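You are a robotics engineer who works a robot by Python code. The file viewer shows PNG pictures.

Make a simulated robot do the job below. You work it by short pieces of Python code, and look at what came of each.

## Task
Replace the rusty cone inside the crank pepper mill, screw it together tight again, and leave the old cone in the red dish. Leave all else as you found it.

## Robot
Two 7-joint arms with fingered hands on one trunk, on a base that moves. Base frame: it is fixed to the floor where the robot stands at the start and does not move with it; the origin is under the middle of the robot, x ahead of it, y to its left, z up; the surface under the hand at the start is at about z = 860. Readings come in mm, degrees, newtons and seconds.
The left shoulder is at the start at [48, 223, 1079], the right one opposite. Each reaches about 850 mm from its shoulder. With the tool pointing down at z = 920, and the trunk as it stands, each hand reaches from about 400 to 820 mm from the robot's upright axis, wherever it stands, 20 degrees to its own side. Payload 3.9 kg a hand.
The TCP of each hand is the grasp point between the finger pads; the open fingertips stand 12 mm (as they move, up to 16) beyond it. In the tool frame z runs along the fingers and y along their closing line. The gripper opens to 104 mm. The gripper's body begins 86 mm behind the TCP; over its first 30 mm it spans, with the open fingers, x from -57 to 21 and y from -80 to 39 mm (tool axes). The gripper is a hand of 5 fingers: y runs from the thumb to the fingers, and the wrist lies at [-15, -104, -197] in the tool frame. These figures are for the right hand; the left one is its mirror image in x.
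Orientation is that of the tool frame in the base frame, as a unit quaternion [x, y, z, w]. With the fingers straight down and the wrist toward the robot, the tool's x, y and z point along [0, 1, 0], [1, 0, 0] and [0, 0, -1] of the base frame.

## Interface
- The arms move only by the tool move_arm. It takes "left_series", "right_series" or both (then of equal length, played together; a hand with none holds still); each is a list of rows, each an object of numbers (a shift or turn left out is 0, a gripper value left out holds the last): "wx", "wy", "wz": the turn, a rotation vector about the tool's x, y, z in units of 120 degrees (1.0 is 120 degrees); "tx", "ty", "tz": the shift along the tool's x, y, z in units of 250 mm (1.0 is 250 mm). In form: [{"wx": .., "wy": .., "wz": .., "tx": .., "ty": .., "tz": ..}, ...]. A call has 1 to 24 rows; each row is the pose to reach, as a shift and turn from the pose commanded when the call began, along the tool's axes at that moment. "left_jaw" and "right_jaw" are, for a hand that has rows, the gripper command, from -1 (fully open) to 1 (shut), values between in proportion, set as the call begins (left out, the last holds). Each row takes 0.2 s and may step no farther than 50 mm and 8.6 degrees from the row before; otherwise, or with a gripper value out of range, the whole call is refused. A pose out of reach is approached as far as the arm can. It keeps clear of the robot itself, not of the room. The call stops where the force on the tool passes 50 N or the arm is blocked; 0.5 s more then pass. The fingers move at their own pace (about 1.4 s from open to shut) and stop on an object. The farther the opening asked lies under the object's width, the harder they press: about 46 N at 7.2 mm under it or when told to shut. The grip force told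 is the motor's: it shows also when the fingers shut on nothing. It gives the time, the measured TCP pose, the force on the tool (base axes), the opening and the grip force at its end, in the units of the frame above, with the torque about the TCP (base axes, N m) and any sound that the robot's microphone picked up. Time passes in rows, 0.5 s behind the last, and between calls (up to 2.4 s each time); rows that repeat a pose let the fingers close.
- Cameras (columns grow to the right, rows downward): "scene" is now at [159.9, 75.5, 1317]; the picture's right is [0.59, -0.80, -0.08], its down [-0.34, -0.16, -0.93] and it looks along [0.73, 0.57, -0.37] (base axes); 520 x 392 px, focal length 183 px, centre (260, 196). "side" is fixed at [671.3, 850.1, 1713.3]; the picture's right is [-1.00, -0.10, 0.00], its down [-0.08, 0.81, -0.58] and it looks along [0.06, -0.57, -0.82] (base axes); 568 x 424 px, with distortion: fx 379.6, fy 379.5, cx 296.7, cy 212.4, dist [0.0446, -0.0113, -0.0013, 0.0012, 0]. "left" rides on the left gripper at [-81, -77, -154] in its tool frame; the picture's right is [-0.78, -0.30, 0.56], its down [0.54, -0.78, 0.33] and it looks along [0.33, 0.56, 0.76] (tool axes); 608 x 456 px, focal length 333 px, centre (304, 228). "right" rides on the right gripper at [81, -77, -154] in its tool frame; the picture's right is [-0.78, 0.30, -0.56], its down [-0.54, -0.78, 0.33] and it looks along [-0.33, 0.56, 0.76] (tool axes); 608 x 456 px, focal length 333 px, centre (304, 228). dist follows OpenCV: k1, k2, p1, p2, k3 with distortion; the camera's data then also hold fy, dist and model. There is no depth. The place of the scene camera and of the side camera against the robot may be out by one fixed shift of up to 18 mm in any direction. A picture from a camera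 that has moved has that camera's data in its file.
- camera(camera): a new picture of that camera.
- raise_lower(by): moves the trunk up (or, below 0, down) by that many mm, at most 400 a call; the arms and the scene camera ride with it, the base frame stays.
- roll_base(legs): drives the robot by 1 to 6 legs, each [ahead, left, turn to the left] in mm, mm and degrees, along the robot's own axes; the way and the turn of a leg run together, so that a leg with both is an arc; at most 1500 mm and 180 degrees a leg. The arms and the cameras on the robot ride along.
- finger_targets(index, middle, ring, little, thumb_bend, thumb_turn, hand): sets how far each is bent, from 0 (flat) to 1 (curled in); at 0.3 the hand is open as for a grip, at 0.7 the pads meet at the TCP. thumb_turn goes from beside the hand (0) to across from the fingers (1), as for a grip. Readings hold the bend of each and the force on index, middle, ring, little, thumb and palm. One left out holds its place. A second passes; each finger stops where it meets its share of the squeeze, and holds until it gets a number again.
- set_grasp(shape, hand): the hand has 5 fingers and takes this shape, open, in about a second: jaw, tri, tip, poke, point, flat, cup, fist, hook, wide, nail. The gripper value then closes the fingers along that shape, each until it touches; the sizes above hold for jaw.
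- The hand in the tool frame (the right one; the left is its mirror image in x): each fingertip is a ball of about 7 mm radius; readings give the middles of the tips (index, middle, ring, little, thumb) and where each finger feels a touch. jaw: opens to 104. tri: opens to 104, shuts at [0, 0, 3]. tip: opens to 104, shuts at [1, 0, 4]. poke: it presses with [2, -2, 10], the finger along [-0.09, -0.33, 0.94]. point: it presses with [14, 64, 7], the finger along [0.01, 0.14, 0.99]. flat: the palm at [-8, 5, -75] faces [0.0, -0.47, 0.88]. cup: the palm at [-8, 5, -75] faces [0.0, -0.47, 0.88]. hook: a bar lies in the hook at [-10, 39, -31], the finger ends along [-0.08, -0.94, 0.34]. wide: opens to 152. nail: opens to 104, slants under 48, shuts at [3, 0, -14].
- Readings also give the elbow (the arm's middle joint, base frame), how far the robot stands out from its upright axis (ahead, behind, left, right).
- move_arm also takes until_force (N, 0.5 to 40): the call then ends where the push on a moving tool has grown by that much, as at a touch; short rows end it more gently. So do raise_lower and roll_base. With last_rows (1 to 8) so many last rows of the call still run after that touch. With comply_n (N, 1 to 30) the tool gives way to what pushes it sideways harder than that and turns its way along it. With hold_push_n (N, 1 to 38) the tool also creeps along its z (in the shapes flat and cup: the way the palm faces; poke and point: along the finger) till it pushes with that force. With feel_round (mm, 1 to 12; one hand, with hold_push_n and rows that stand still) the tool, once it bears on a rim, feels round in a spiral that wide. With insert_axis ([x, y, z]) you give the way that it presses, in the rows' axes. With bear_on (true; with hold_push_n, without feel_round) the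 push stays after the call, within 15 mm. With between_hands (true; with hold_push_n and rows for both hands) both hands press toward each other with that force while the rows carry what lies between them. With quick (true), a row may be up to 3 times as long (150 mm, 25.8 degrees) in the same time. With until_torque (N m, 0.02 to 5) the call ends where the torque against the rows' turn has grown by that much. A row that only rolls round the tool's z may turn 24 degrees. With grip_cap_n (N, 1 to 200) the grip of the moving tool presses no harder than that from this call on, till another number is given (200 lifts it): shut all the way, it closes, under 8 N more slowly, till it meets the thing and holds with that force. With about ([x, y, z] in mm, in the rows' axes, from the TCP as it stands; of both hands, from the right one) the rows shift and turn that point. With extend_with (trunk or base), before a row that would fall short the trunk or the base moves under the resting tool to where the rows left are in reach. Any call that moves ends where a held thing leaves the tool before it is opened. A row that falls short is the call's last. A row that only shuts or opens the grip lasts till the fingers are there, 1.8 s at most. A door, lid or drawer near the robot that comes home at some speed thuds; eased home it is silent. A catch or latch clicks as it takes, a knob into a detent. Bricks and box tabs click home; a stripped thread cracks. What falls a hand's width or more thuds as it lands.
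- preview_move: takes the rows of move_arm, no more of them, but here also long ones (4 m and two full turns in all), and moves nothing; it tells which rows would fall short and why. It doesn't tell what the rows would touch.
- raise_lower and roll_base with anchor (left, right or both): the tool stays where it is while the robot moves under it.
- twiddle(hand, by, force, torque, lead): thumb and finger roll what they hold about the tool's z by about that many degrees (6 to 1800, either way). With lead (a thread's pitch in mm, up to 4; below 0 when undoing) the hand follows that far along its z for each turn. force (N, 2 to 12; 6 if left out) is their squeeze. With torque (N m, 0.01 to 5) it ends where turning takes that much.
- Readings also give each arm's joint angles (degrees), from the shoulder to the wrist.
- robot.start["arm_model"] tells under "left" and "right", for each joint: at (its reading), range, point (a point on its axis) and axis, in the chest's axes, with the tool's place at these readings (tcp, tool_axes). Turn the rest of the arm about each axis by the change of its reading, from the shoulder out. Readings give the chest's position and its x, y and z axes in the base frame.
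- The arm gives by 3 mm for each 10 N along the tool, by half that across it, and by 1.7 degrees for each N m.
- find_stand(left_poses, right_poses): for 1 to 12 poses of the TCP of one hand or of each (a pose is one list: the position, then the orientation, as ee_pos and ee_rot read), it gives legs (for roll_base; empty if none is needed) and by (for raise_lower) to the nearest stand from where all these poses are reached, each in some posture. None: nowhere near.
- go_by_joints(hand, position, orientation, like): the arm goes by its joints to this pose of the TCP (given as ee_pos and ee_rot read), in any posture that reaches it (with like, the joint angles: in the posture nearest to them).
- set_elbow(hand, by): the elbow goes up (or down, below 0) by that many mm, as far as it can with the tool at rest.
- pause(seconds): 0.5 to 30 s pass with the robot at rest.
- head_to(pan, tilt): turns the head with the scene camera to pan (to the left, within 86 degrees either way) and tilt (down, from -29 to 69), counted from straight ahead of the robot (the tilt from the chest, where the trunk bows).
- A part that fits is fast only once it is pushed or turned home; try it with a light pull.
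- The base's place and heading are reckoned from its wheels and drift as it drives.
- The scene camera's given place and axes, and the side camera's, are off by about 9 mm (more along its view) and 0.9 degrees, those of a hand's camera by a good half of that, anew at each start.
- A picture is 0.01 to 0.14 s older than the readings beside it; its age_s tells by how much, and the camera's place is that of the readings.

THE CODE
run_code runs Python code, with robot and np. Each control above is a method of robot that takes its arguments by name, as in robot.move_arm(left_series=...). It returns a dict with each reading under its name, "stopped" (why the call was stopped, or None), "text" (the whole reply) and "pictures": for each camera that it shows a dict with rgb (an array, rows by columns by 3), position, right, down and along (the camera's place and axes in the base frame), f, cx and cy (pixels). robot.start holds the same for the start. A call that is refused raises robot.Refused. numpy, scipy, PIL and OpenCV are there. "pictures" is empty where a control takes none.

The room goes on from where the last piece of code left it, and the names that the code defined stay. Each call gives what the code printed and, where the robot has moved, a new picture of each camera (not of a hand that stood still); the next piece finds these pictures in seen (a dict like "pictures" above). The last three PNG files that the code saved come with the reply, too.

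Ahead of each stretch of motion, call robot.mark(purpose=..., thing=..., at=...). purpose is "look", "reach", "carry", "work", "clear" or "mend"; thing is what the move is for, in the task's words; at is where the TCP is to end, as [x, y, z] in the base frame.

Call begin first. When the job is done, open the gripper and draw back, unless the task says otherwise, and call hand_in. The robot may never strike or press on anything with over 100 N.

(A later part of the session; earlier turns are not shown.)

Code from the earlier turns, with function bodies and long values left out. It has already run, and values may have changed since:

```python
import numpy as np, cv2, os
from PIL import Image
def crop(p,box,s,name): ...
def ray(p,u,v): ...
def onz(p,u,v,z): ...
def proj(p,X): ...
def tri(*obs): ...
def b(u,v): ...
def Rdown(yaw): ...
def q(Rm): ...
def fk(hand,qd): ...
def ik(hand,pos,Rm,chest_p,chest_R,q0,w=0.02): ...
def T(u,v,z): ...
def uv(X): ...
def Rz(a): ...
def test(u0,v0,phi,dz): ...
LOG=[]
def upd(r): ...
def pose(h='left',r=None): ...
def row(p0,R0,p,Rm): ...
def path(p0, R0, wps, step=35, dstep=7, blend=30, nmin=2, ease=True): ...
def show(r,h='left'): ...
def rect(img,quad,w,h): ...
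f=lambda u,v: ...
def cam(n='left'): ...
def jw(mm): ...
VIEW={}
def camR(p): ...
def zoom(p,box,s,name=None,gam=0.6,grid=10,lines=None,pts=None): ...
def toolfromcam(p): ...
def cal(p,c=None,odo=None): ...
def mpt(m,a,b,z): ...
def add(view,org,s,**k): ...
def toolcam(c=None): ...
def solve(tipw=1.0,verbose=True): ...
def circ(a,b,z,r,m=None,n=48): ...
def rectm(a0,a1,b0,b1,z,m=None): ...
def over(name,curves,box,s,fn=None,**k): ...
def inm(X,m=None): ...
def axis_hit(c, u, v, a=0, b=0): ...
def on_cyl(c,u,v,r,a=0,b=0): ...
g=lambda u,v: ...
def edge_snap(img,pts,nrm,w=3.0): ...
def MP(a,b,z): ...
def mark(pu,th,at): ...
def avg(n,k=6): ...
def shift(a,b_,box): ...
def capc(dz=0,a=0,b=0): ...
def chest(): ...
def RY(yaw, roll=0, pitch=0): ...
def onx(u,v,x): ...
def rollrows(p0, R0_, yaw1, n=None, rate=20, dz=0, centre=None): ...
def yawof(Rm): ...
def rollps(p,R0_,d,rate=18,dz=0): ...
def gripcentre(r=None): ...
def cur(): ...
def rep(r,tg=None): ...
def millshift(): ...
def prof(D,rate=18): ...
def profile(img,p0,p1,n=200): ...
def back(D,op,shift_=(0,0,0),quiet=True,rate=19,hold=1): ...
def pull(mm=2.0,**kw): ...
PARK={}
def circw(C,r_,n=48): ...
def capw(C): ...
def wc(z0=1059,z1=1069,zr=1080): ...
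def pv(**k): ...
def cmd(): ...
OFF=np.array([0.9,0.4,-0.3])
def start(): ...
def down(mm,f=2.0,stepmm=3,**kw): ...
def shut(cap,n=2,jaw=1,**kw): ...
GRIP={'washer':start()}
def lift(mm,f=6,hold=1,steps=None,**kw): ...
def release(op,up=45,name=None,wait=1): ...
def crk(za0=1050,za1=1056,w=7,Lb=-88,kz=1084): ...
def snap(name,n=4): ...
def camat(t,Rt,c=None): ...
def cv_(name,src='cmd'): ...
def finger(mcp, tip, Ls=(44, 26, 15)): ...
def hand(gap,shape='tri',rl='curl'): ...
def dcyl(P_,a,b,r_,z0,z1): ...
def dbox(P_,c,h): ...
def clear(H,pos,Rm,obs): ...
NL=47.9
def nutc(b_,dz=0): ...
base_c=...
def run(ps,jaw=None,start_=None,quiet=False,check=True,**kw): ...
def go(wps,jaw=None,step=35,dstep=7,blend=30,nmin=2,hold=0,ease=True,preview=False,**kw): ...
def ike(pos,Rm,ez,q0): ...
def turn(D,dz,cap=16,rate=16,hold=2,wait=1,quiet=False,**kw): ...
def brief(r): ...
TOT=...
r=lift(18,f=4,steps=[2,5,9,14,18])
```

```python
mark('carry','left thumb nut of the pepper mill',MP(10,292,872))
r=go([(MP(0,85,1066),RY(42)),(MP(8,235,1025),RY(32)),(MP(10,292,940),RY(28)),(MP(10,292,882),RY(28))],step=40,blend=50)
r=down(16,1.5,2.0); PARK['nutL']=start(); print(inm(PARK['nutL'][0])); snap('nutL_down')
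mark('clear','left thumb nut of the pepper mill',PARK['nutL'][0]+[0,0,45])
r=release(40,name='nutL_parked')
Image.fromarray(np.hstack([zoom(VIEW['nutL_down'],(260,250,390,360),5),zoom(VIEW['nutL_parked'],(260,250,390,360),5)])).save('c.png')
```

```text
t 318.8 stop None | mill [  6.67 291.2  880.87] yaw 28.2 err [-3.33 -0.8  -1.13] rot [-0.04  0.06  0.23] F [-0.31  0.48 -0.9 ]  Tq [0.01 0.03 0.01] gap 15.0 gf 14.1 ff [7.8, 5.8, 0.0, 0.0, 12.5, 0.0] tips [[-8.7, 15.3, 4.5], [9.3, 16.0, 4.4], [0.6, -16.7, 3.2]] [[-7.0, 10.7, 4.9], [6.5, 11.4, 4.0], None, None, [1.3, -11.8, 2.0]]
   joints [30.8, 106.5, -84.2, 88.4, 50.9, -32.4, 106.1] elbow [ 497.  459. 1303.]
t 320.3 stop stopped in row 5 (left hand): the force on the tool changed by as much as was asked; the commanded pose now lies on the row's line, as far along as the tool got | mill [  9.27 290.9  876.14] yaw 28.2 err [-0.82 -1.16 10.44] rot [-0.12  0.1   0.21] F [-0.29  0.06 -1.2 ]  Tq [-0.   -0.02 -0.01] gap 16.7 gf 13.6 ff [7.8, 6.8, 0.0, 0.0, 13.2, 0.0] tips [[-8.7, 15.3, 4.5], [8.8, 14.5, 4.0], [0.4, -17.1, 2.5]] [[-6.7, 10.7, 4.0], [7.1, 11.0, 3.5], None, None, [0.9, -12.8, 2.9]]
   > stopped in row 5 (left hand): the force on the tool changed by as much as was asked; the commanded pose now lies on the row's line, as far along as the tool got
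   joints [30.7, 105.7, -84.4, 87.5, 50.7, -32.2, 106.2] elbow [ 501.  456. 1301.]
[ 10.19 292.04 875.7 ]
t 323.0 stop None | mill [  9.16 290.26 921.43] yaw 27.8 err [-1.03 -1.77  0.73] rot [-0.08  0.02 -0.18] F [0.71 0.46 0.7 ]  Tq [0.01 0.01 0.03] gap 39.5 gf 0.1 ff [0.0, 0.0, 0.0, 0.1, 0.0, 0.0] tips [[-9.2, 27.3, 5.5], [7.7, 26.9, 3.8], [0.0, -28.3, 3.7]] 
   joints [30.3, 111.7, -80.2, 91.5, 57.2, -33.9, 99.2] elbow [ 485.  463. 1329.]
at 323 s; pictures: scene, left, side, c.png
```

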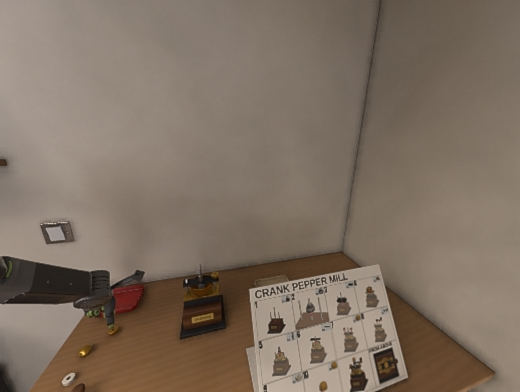

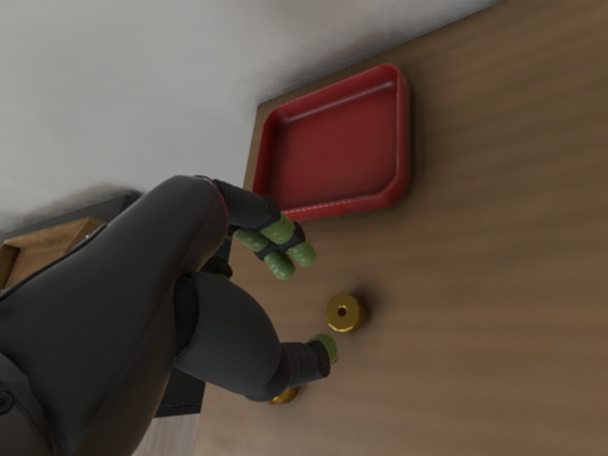

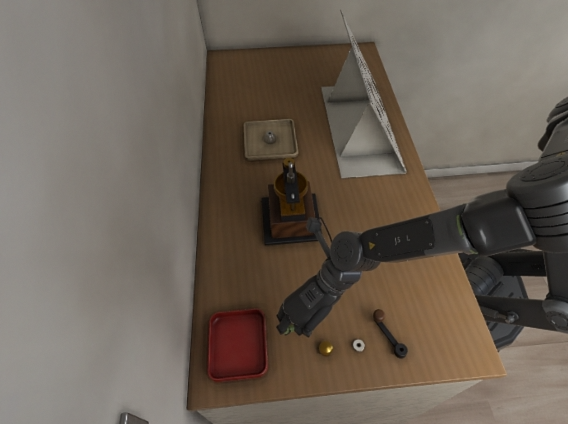

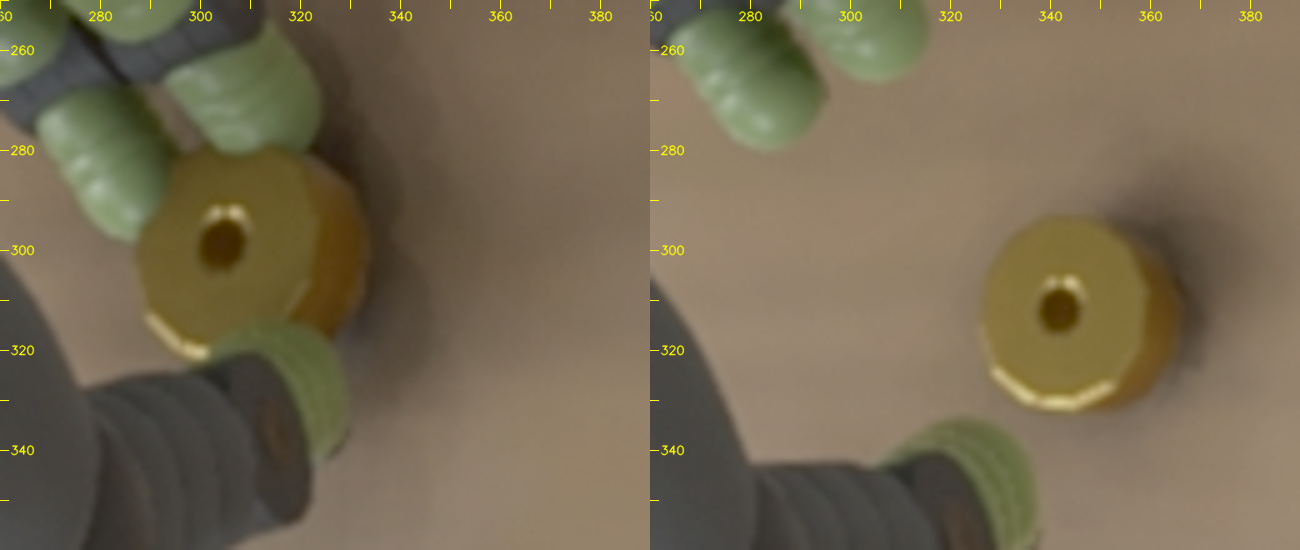

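```python
print(r['left_bend'])
mark('reach','right thumb nut of the pepper mill',MP(0,-NL,1033.6))
r=go([(MP(5,250,1030),RY(28)),(MP(-5,90,1112),RY(15)),(MP(0,-NL,1110),RY(-10)),(MP(0,-NL,1092),RY(-20))],step=40,blend=[60,60,12],jaw=jw(35))
print(r['left_bend'])
r=upd(robot.finger_targets(ring=0.0,little=0.0,hand='left')); rep(r); print(r['left_bend'],r['left_fingertips'],r['left_shape'])
v=snap('nutR1')
over('nutR1',nutc(-NL)+base_c+[circ(0,NL,1024.5,2.5)],(180,150,460,420),4.2,'a.png')
```

```text
[0.54, 0.54, 0.95, 0.96, 0.55, 1.0]
t 326.4 stop None | mill [  -0.94  -48.1  1092.55] yaw -19.9 err [-0.94 -0.2   0.55] rot [0.1  0.01 0.07] F [-0.16 -0.27  0.2 ]  Tq [-0.    0.03 -0.01] gap 36.3 gf 0.1 ff [0.0, 0.1, 0.0, 0.0, 0.1, 0.1] tips [[-8.7, 24.6, 3.7], [8.5, 25.3, 4.0], [-0.3, -26.0, 2.6]] 
   joints [-9.5, 104.9, 5.8, 99.5, 74.3, -58.7, 54.3] elbow [ 536.  395. 1319.]
[0.56, 0.56, 0.95, 0.96, 0.55, 1.0]
t 327.7 stop None | mill [  -0.95  -47.78 1092.71] yaw -19.9 F [-0.36 -0.74 -0.5 ] Fm [ 0.13 -0.09  0.19] Tq [ 0.    0.02 -0.01] gap 36.0 gf 0.0 ff [0.0, 0.1, 0.0, 0.0, 0.1, 0.1] tips [[-8.7, 24.6, 3.7], [8.5, 25.3, 4.0], [-0.3, -26.0, 2.6]] 
[0.56, 0.56, 0.85, 0.86, 0.55, 1.0] [[-8.7, 24.6, 3.7], [8.5, 25.3, 4.0], [27.3, -1.8, -37.9], [38.3, -4.6, -46.9], [-0.3, -26.0, 2.6]] fingers
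at 328 s; pictures: scene, left, side, a.png
```

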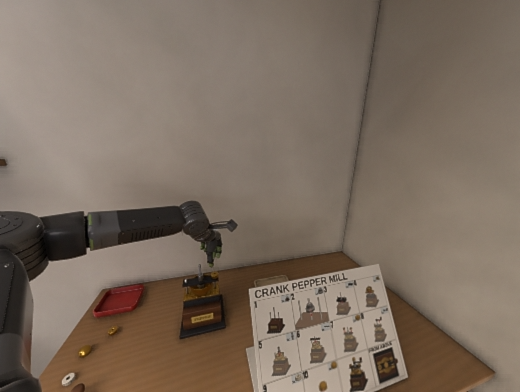

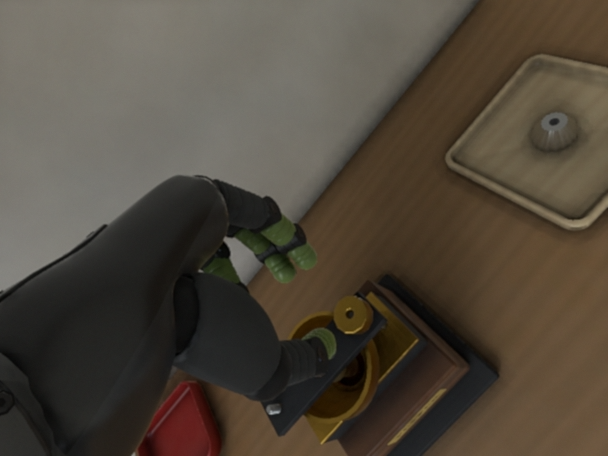

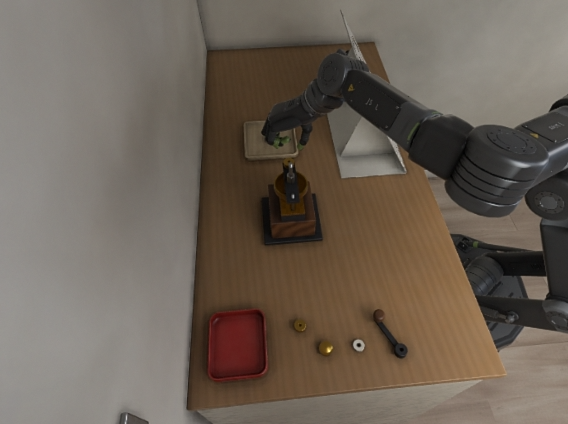

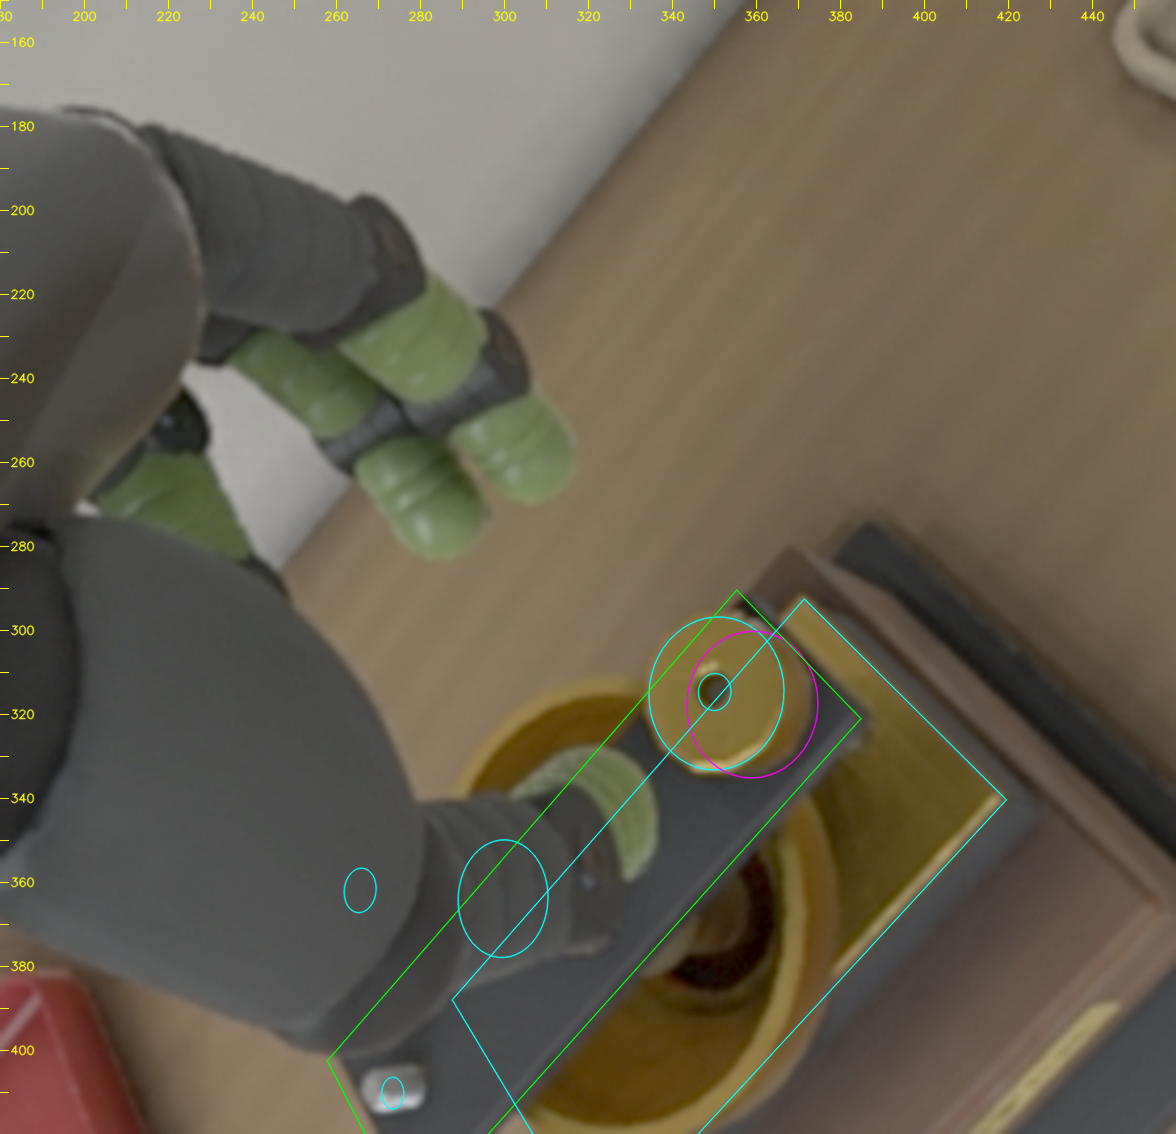

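```python
print(r['text'])
print(pv(tx=0.0)); p,Rm=start(); print((pv(tx=0.0)-p+OFF)@Rm)
r=upd(robot.pause(seconds=0.5)); print(r['time'],r['left_bend'],r['left_fingertips'])
```

```text
time: 327.7
left_ee_pos: [751.9, 245.3, 1092.7]
left_ee_rot: [0.753, 0.658, 0.0, 0.0]
left_ft_force: [-0.2, -0.8, -0.5]
left_mean force: [0.15, -0.06, 0.19]
left_wrist_torque: [0.0, 0.02, -0.01]
left_finger_gap: 36.0
left_grasp_force: 0.0
left_shape: fingers
left_bend: [0.56, 0.56, 0.85, 0.86, 0.55, 1.0]
left_finger forces: [0.0, 0.1, 0.0, 0.0, 0.1, 0.1]
left_fingertips: [[-8.7, 24.6, 3.7], [8.5, 25.3, 4.0], [27.3, -1.8, -37.9], [38.3, -4.6, -46.9], [-0.3, -26.0, 2.6]]
left_joint angles: [-9.5, 105.0, 5.8, 99.5, 74.3, -58.7, 54.3]
left_elbow: [451.0, 499.1, 1321.7]
right_ee_pos: [241.0, -359.8, 1258.8]
right_ee_rot: [0.911, 0.413, -0.003, -0.001]
right_ft_force: [0.8, -0.8, -1.0]
right_mean force: [-0.15, -0.11, 0.11]
right_wrist_torque: [0.0, 0.04, 0.01]
right_finger_gap: 103.6
right_grasp_force: 0.0
right_shape: jaw
right_bend: [0.3, 0.3, 0.3, 0.3, 0.3, 0.97]
right_finger forces: [0.0, 0.1, 0.0, 0.0, 0.0, 0.0]
right_fingertips: [[5.6, 57.8, 3.2], [-10.9, 59.2, 4.5], [-28.8, 59.6, 0.6], [-43.3, 57.5, -18.7], [-0.8, -58.5, 2.1]]
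right_joint angles: [107.1, 54.4, -69.4, 107.7, -100.0, 97.3, -129.5]
right_elbow: [-104.2, -373.3, 1307.9]
trunk travel left (down, up): [-354.0, 37.0]
robot x, y, heading: [59.9, 126.4, -41.3]
stands out: [532.0, 332.0, 613.0, 552.0]
chest position: [38.5, 142.5, 1240.0]
chest axes: [[0.7524, -0.6586, -0.0067], [0.6586, 0.7525, -0.0009], [0.0057, -0.0038, 1.0]]
head pan, tilt: [36.5, 15.5]
[[ 776.  233. 1088.]
 [ 779.  250. 1088.]
 [ 755.  273. 1130.]
 [ 753.  284. 1139.]
 [ 727.  249. 1089.]]
[[ -9.25  24.53   4.  ]
 [  8.    25.2    4.  ]
 [ 27.52  -1.7  -38.  ]
 [ 38.15  -5.18 -47.  ]
 [ -0.06 -26.18   3.  ]]
328.2 [0.56, 0.56, 0.8, 0.82, 0.55, 1.0] [[-8.7, 24.6, 3.7], [8.5, 25.3, 4.0], [27.1, 3.3, -29.7], [37.4, 0.3, -39.7], [-0.3, -26.0, 2.6]]
at 328 s; pictures: scene, side
```

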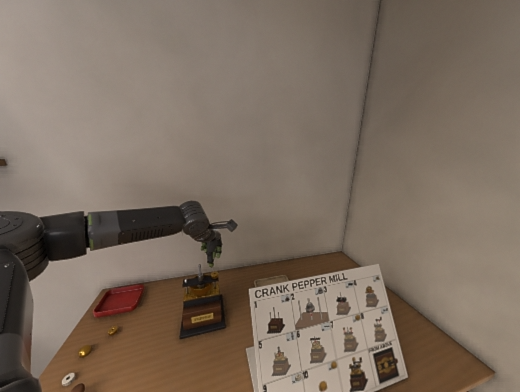

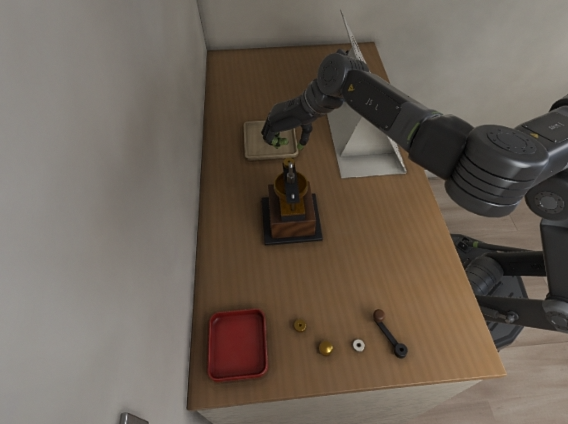

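```python
r=upd(robot.pause(seconds=6)); print(r['time'],r['left_bend'],r['left_fingertips'])
```

```text
334.2 [0.56, 0.56, 0.13, 0.13, 0.52, 1.0] [[-8.7, 24.6, 3.7], [8.5, 25.3, 4.0], [31.6, 83.7, -13.9], [51.4, 69.3, -30.7], [-0.3, -26.0, 2.6]]
at 334 s; pictures: scene, side
```

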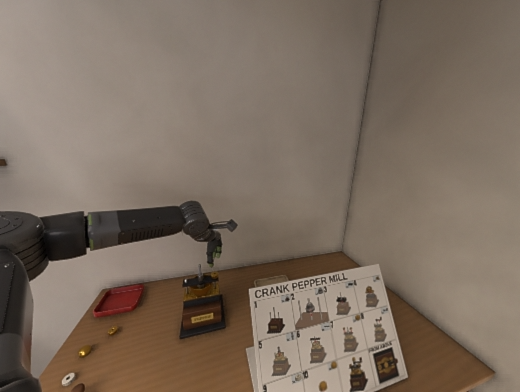

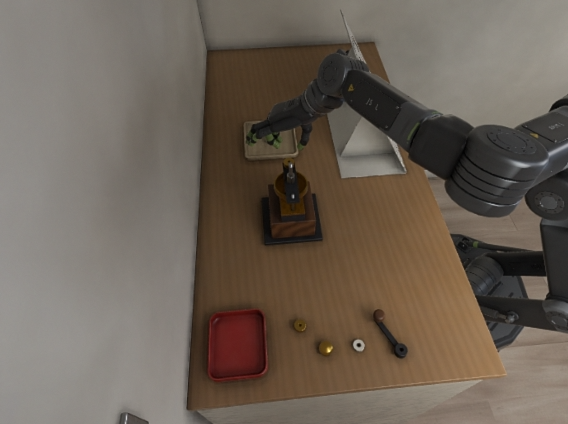

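```python
r=go([(MP(0,-NL,1085),RY(-40)),(MP(0,-NL,1055),RY(-54)),(MP(0,-NL,1033.6),RY(-54))],step=16,blend=10,hold=2)
print(r['left_bend'],r['left_fingertips'])
v=snap('nutR2'); over('nutR2',nutc(-NL)+base_c,(180,150,460,420),4.2,'a.png')
```

```text
t 336.9 stop None | mill [  -0.36  -47.93 1033.32] yaw -54.2 err [-0.36 -0.03 -0.28] rot [-0.07  0.02 -0.17] F [ 0.87  0.22 -0.4 ] Fm [-0.28 -0.11  0.12] Tq [0.03 0.   0.04] gap 36.4 gf 0.1 ff [0.0, 0.1, 0.0, 0.1, 0.1, 0.0] tips [[-8.7, 24.6, 3.7], [8.5, 25.3, 4.0], [-0.3, -26.0, 2.6]] 
   joints [-9.0, 93.3, 4.6, 90.8, 92.9, -48.2, 0.4] elbow [ 539.  416. 1257.]
[0.56, 0.56, 0.03, 0.06, 0.55, 1.0] [[-8.7, 24.6, 3.7], [8.5, 25.3, 4.0], [31.4, 95.2, -22.2], [52.5, 72.7, -33.2], [-0.3, -26.0, 2.6]]
at 337 s; pictures: scene, left, side, a.png
```

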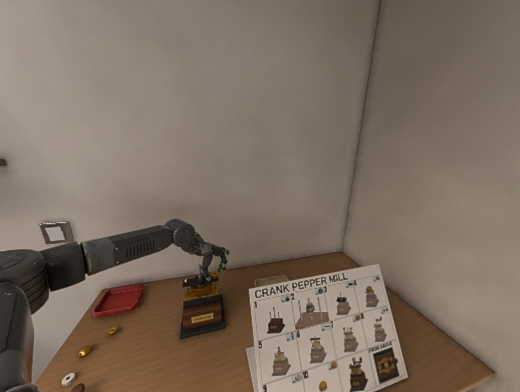

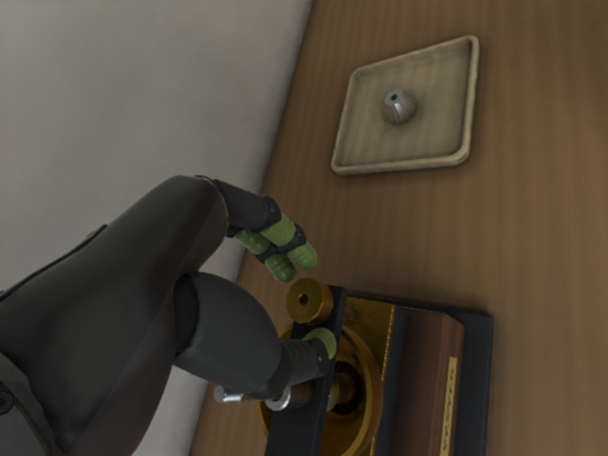

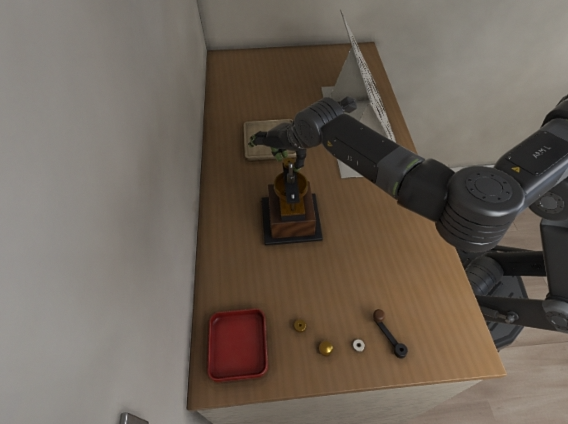

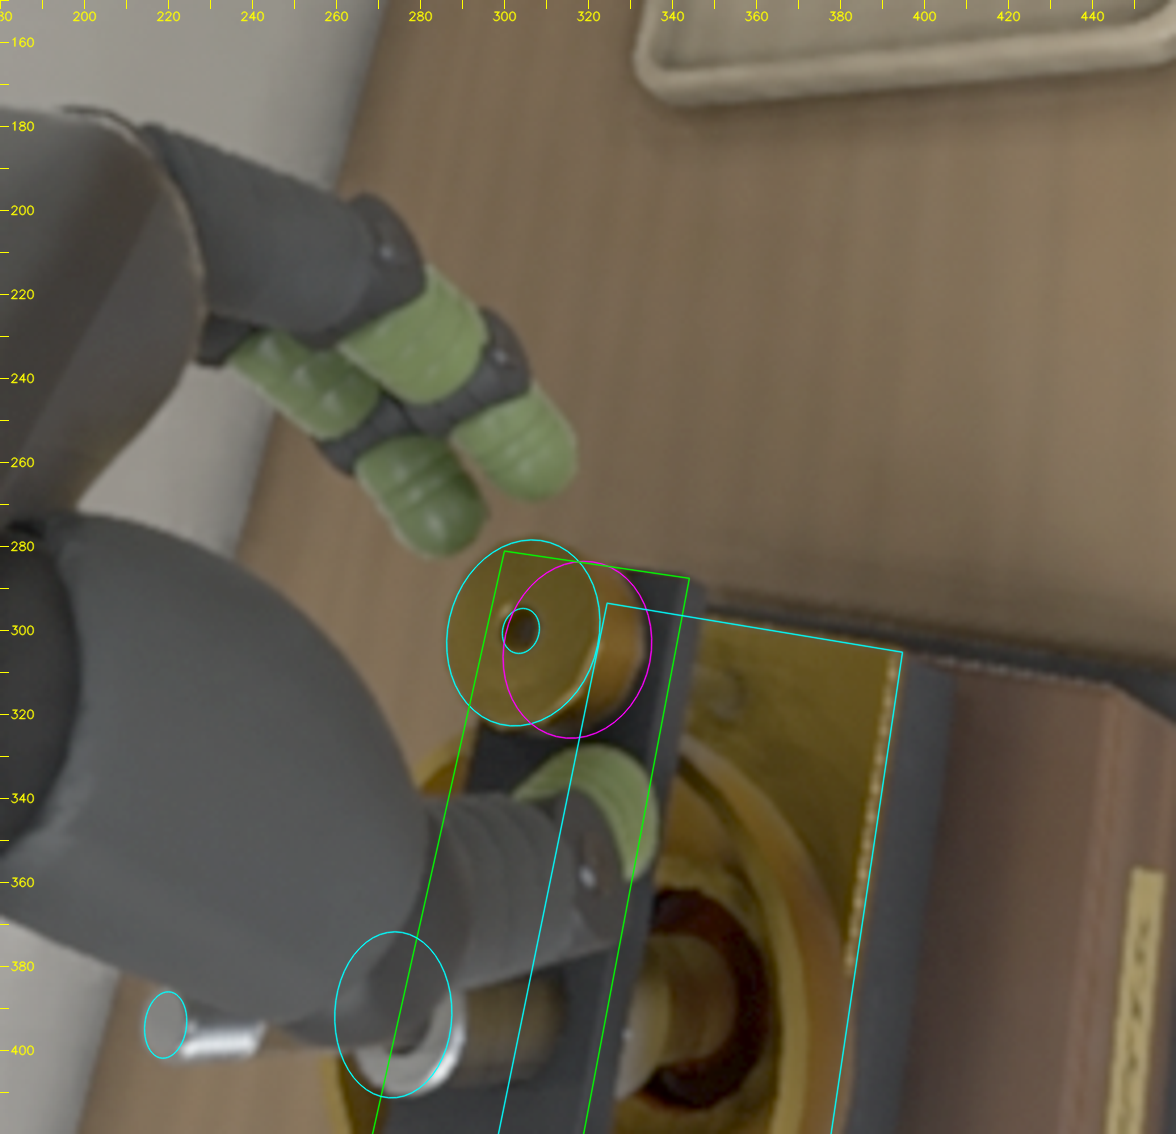

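```python
print([ (x['left_bend']) for x in LOG if 250<x['time']<270])
mark('work','right thumb nut of the pepper mill',MP(0,-NL,1033.6))
r=upd(robot.finger_targets(index=0.69,middle=0.69,thumb_bend=0.67,hand='left')); rep(r); print(r['left_bend'])
```

```text
[[0.64, 0.65, 1.0, 1.0, 0.62, 1.0], [0.57, 0.57, 0.95, 0.96, 0.57, 1.0], [0.64, 0.64, 1.0, 1.0, 0.63, 1.0], [0.57, 0.56, 0.95, 0.96, 0.57, 1.0], [0.63, 0.64, 1.0, 1.0, 0.63, 1.0], [0.57, 0.57, 0.95, 0.96, 0.57, 1.0]]
t 338.2 stop None | mill [  -1.79  -47.54 1034.75] yaw -54.2 F [-0.67  2.09  1.  ] Fm [-0.98  2.07  0.65] Tq [-0.01  0.   -0.04] gap 20.2 gf 6.4 ff [2.4, 3.5, 0.0, 0.1, 8.0, 0.0] tips [[-7.0, 17.1, 5.5], [10.1, 13.8, 5.5], [-1.1, -17.3, 5.0]] [[-4.5, 12.9, 4.2], [7.5, 10.1, 6.3], None, None, [-1.1, -11.4, 3.7]]
[0.6, 0.63, 0.03, 0.06, 0.66, 1.0]
at 338 s; pictures: scene, left, side
```

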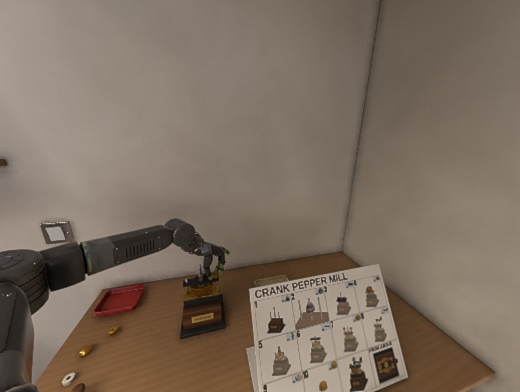

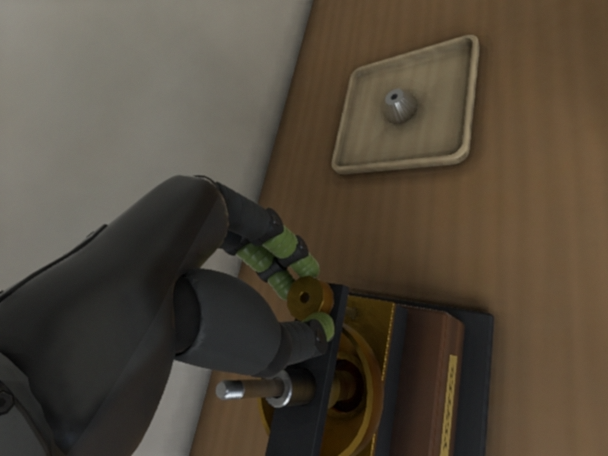

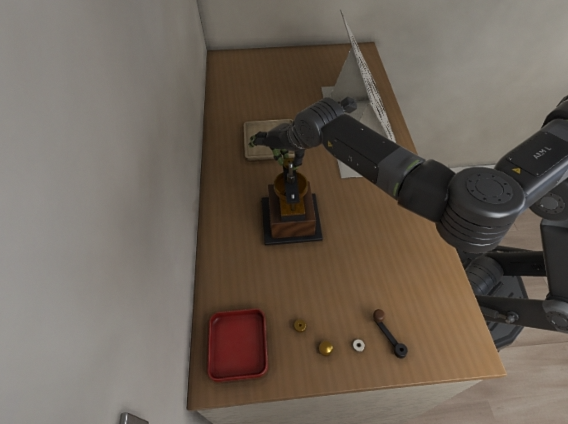

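```python
def turnf(D,dz,rate=16,hold=2,**kw):
    rows=[dict(wz=-D*f_/120,tz=-dz*f_/250) for f_ in prof(D,rate)]; rows+=[rows[-1]]*hold
    r=upd(robot.move_arm(left_series=rows,**kw)); brief(r); return r
snap('nutR3')
r=turnf(94,2.6,rate=8,until_torque=0.15); rep(r); TOT=94
snap('nutR4'); millshift()
Image.fromarray(np.hstack([zoom(VIEW['nutR3'],(260,250,370,350),6),zoom(VIEW['nutR4'],(260,250,370,350),6)])).save('c.png')
zoom(avg('side'),(250,100,340,230),8,'a.png')
```

```text
t 341.4 None [  -0.8  -48.  1037.1] yaw 39.7 Fm [-2.5  0.6 -2.9] Tz -0.05 gap 20.3 ff [2.1, 3.7, 0.0, 0.1, 6.7, 0.0] elb 1372 j6 -75.9 []
t 341.4 stop None | mill [  -1.27  -48.17 1036.36] yaw 39.7 F [-1.98  0.32 -3.7 ] Fm [-2.45  0.62 -2.9 ] Tq [ 0.04 -0.01 -0.05] gap 20.3 gf 6.2 ff [2.1, 3.7, 0.0, 0.1, 6.7, 0.0] tips [[-6.8, 17.5, 5.9], [11.1, 14.7, 7.0], [-0.3, -17.3, 3.9]] [[-3.4, 12.8, 6.0], [8.0, 10.1, 6.8], None, None, [-0.8, -11.6, 4.4]]
mill shift px [-0.21  0.02  1.  ] [0.   0.01 1.  ]
at 341 s; pictures: scene, left, side, c.png, a.png
```

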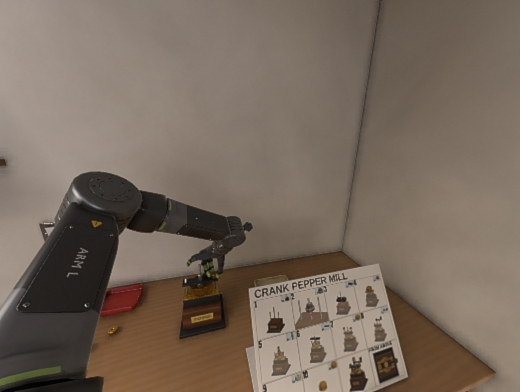

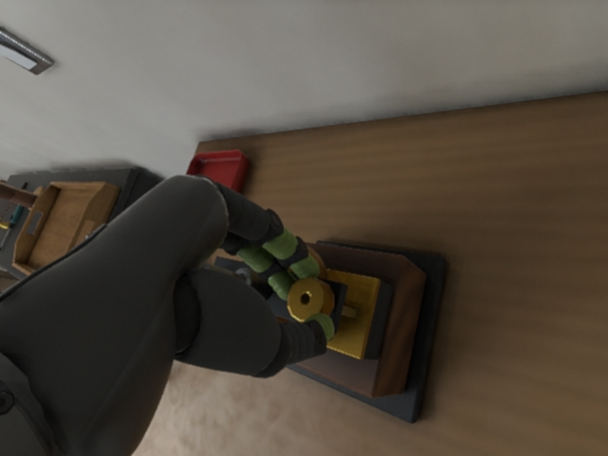

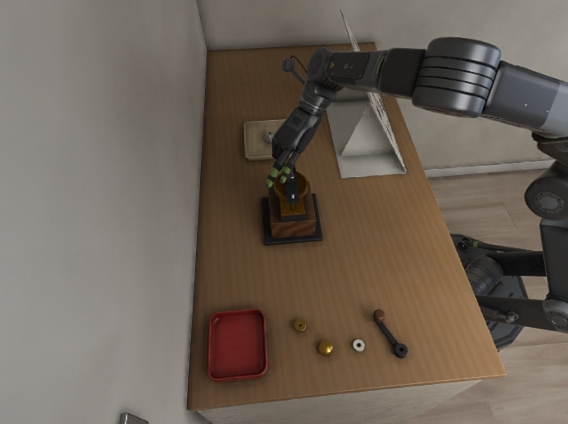

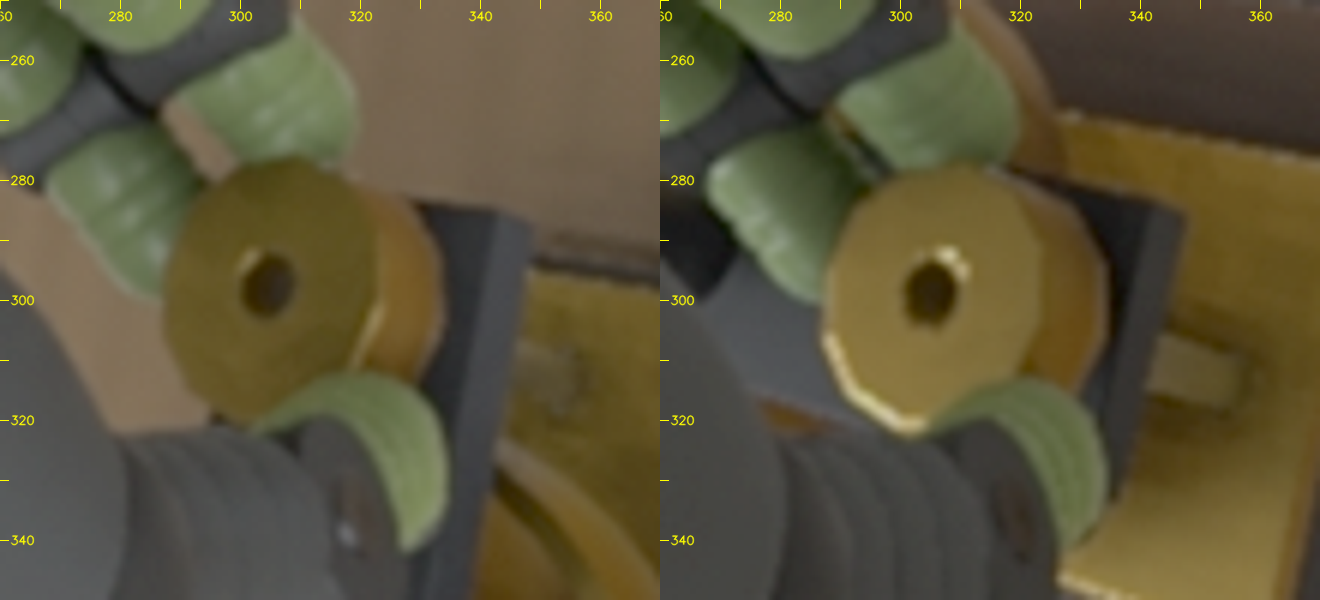

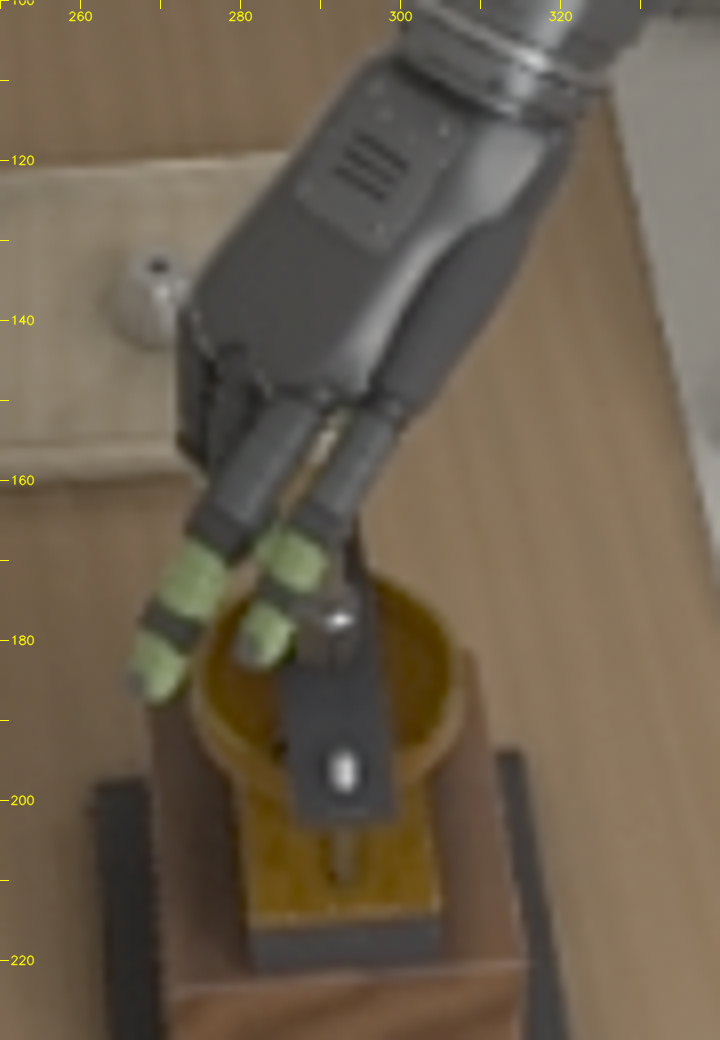

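```python
def fopen(): return upd(robot.finger_targets(index=0.56,middle=0.56,thumb_bend=0.55,hand='left'))
def fshut(): return upd(robot.finger_targets(index=0.69,middle=0.69,thumb_bend=0.67,hand='left'))
def backf(D,dz,rate=20):
    n=int(np.ceil(abs(D)/rate))+2; w=np.ones(n); w[0]=.5; w[-1]=.2; w[-2]=.6
    return upd(robot.move_arm(left_series=[dict(tz=dz*f_/250,wz=-D*f_/120) for f_ in np.cumsum(w)/w.sum()]))
for i in range(5):
    r=fopen()
    if i==0: print(r['left_bend'],r['left_finger forces'],r['left_finger_gap'])
    if max(r['left_finger forces'])>0.6: print('not open'); break
    r=backf(-94,2.0 if i==0 else 2.34)
    if r['stopped']: brief(r); break
    if i in(0,4): snap('nR%d'%i,2); print(r['left_joint angles'])
    r=fshut()
    r=turnf(94,2.6); TOT+=94
    if r['left_mean force'][2]>-1.1 or r['stopped']: break
print(TOT)
Image.fromarray(np.hstack([zoom(VIEW[k],(270,260,370,350),4.6) for k in ('nutR2','nR0','nR4') if k in VIEW])).save('c.png')
```

```text
[0.56, 0.56, 0.03, 0.06, 0.52, 1.0] [0.0, 0.0, 0.1, 0.0, 0.0, 0.0] 38.7
[-5.6, 97.9, -3.4, 90.9, 98.2, -43.3, -0.5]
t 349.1 None [  -2.2  -48.  1035.6] yaw 40.0 Fm [-2.6  1.3 -2.2] Tz -0.02 gap 21.1 ff [1.5, 4.2, 0.0, 0.1, 6.6, 0.0] elb 1372 j6 -76.1 []
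t 356.5 None [  -0.8  -48.7 1037.1] yaw 40.0 Fm [-2.6  0.1 -2.6] Tz -0.03 gap 20.1 ff [1.9, 3.6, 0.0, 0.1, 6.7, 0.0] elb 1370 j6 -76.2 []
t 364.5 None [  -0.7  -48.9 1036.9] yaw 40.0 Fm [-0.8  0.7 -2.4] Tz 0.0 gap 20.0 ff [2.4, 3.4, 0.0, 0.1, 5.9, 0.0] elb 1373 j6 -75.9 []
t 372.2 None [  -1.   -48.2 1037.6] yaw 40.1 Fm [-1.2  1.4 -2.4] Tz -0.02 gap 21.0 ff [1.3, 3.8, 0.0, 0.0, 4.5, 0.0] elb 1374 j6 -75.9 []
[-5.5, 97.1, -2.9, 90.9, 97.2, -43.9, 0.0]
t 379.8 None [  -2.1  -50.2 1037.1] yaw 40.0 Fm [-1.   2.4 -2.2] Tz -0.03 gap 20.6 ff [3.1, 4.5, 0.0, 0.0, 6.3, 0.0] elb 1375 j6 -75.7 []
564
at 380 s; pictures: scene, side, c.png
```

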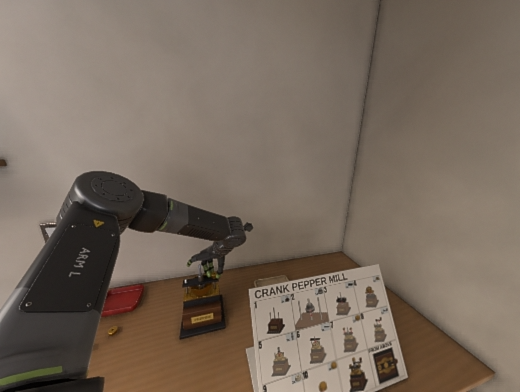

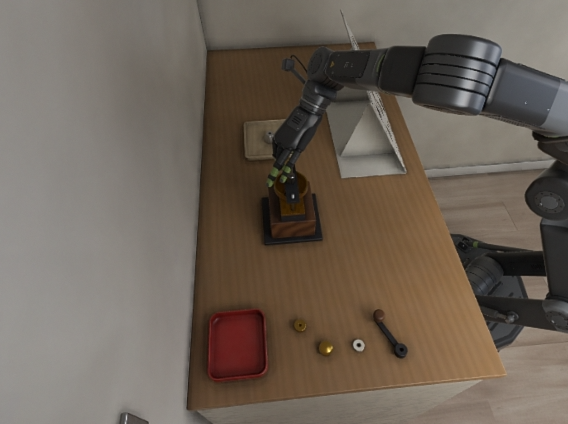

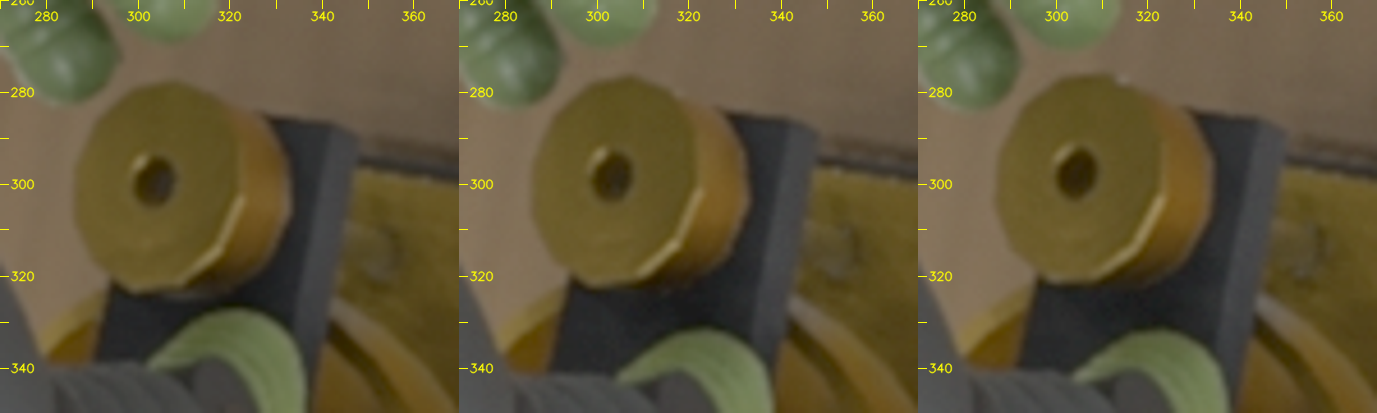

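```python
for i in range(12):
    r=fopen()
    if max(r['left_finger forces'])>0.6: print('not open'); break
    r=backf(-94,2.34)
    if r['stopped']: brief(r); break
    if i%3==0: snap('nRb',2)
    r=fshut()
    r=turnf(94,2.6); TOT+=94
    if r['left_mean force'][2]>-1.25 or r['stopped']: break
print(TOT); snap('nutR_free')
Image.fromarray(np.hstack([zoom(VIEW[k],(270,260,370,350),4.6) for k in ('nutR2','nRb','nutR_free') if k in VIEW])).save('c.png')
```

```text
t 388.2 None [  -0.4  -47.9 1037.2] yaw 39.7 Fm [-0.5 -1.3 -2. ] Tz -0.01 gap 20.0 ff [3.1, 3.1, 0.0, 0.0, 6.4, 0.1] elb 1374 j6 -75.5 []
t 395.5 None [  -2.7  -48.6 1038.4] yaw 40.2 Fm [-2.   0.7 -0.7] Tz -0.03 gap 21.2 ff [3.0, 2.8, 0.1, 0.0, 6.0, 0.1] elb 1376 j6 -75.9 []
752
at 396 s; pictures: scene, side, c.png
```

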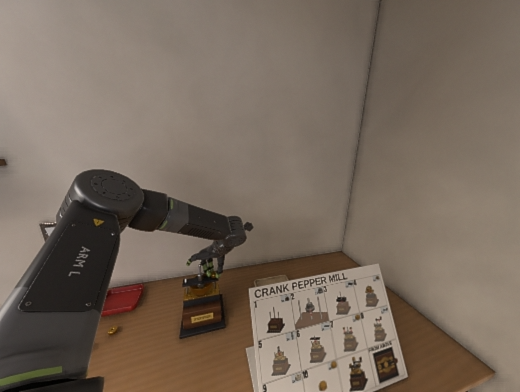

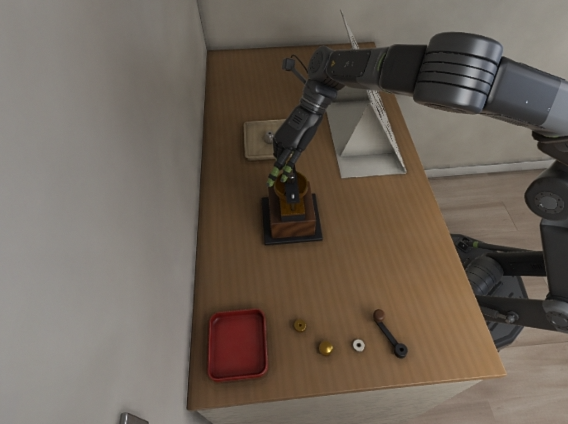

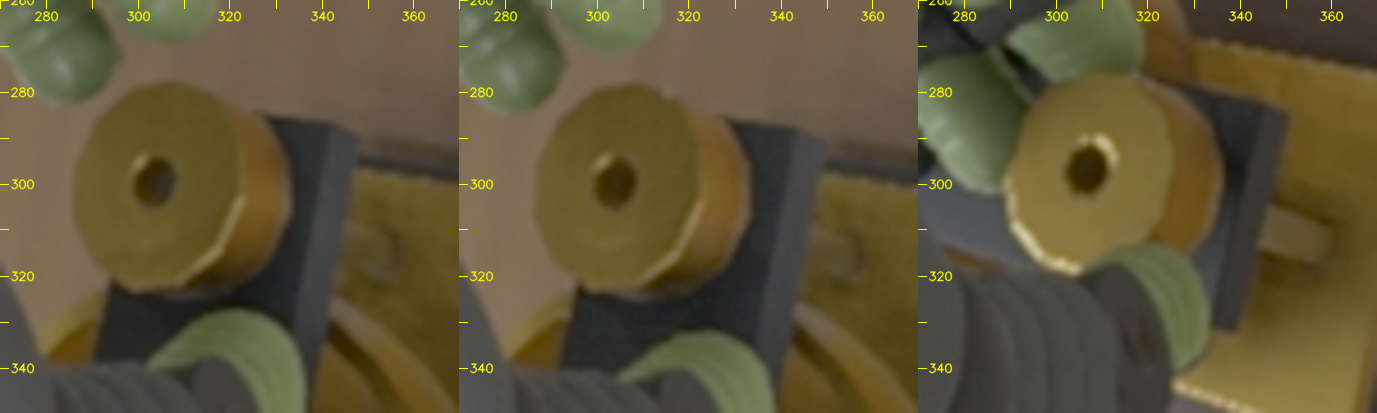

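```python
r=pull(2.0); print(inm(start()[0])); snap('nutR_p')
Image.fromarray(np.hstack([zoom(VIEW[k],(270,260,370,350),4.6) for k in ('nutR4','nutR_free','nutR_p') if k in VIEW])).save('c.png')
```

```text
t 396.3 stop None | mill [  -1.47  -48.57 1039.18] yaw 40.1 F [-2.69  1.3  -5.2 ] Fm [-3.35  1.42 -3.9 ] Tq [-0.02  0.02 -0.03] gap 21.3 gf 5.0 ff [2.6, 2.4, 0.0, 0.0, 5.7, 0.0] tips [[-5.2, 18.6, 7.3], [11.7, 14.5, 4.9], [-0.6, -16.8, 4.5]] [[-5.3, 13.7, 6.6], [7.9, 9.7, 5.1], None, None, [-2.2, -11.3, 5.3]]
[   0.08  -48.01 1040.7 ]
at 396 s; pictures: scene, side, c.png
```

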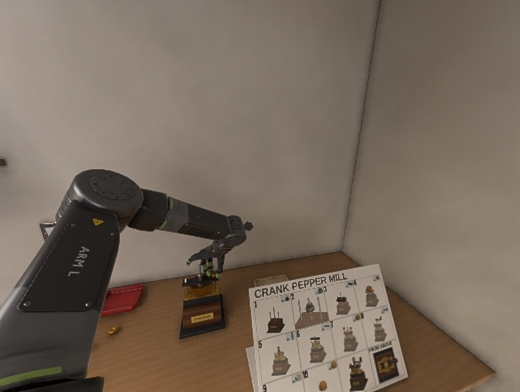

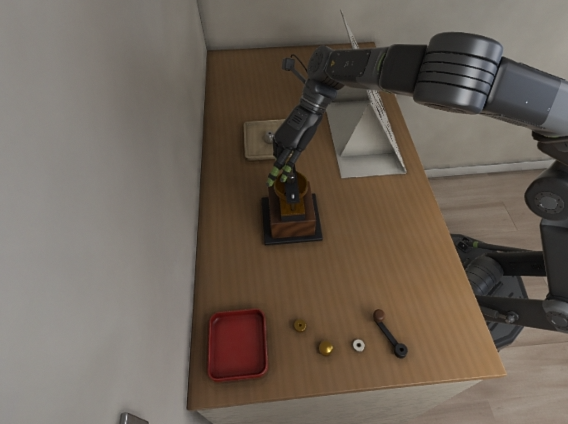

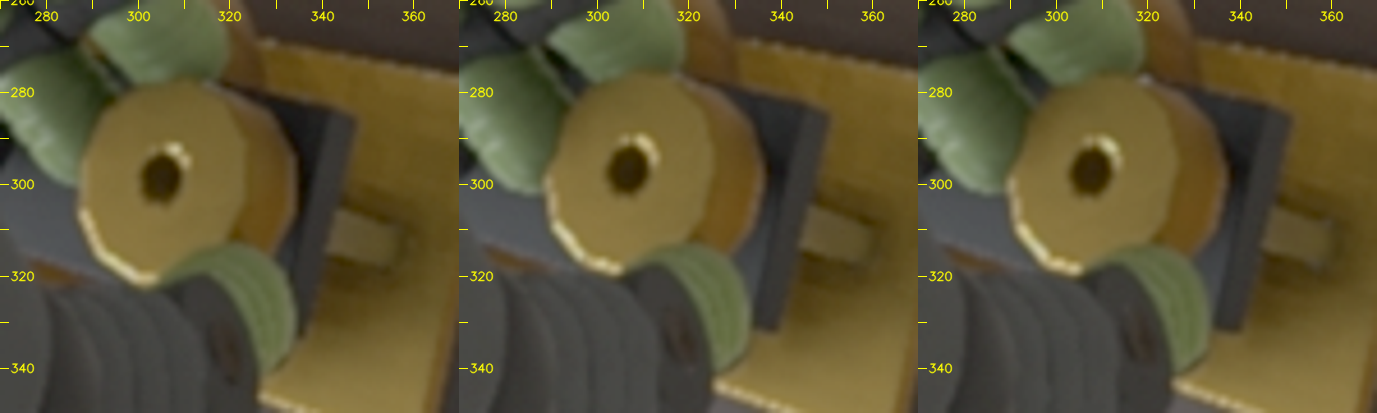

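```python
def backf(D,dz,rate=20,**kw):
    n=int(np.ceil(abs(D)/rate))+2; w=np.ones(n); w[0]=.5; w[-1]=.2; w[-2]=.6
    return upd(robot.move_arm(left_series=[dict(tz=dz*f_/250,wz=-D*f_/120) for f_ in np.cumsum(w)/w.sum()],**kw))
for i in range(11):
    r=fopen()
    if max(r['left_finger forces'])>0.6: print('not open'); break
    r=backf(-94,4.6 if i==0 else 2.54,grip_cap_n=24)
    if r['stopped']: brief(r); break
    if i%3==0: snap('nRb',2)
    r=fshut()
    r=turnf(94,2.8); TOT+=94
    if r['left_mean force'][2]>(-1.25 if TOT>1250 else -0.9) or r['stopped']: break
print(TOT); snap('nutR_free')
Image.fromarray(np.hstack([zoom(VIEW[k],(270,260,370,350),4.6) for k in ('nutR2','nRb','nutR_free') if k in VIEW])).save('c.png')
```

```text
t 402.5 None [   0.4  -48.1 1037.2] yaw 40.0 Fm [-0.5  1.5 -1.9] Tz -0.07 gap 19.9 ff [4.6, 6.9, 0.1, 0.0, 9.5, 0.0] elb 1378 j6 -75.1 []
t 409.7 None [  -1.6  -48.  1039.6] yaw 40.1 Fm [-2.9  1.1  0.1] Tz -0.03 gap 19.1 ff [4.1, 5.6, 0.0, 0.0, 10.4, 0.1] elb 1378 j6 -74.4 []
940
at 410 s; pictures: scene, side, c.png
```

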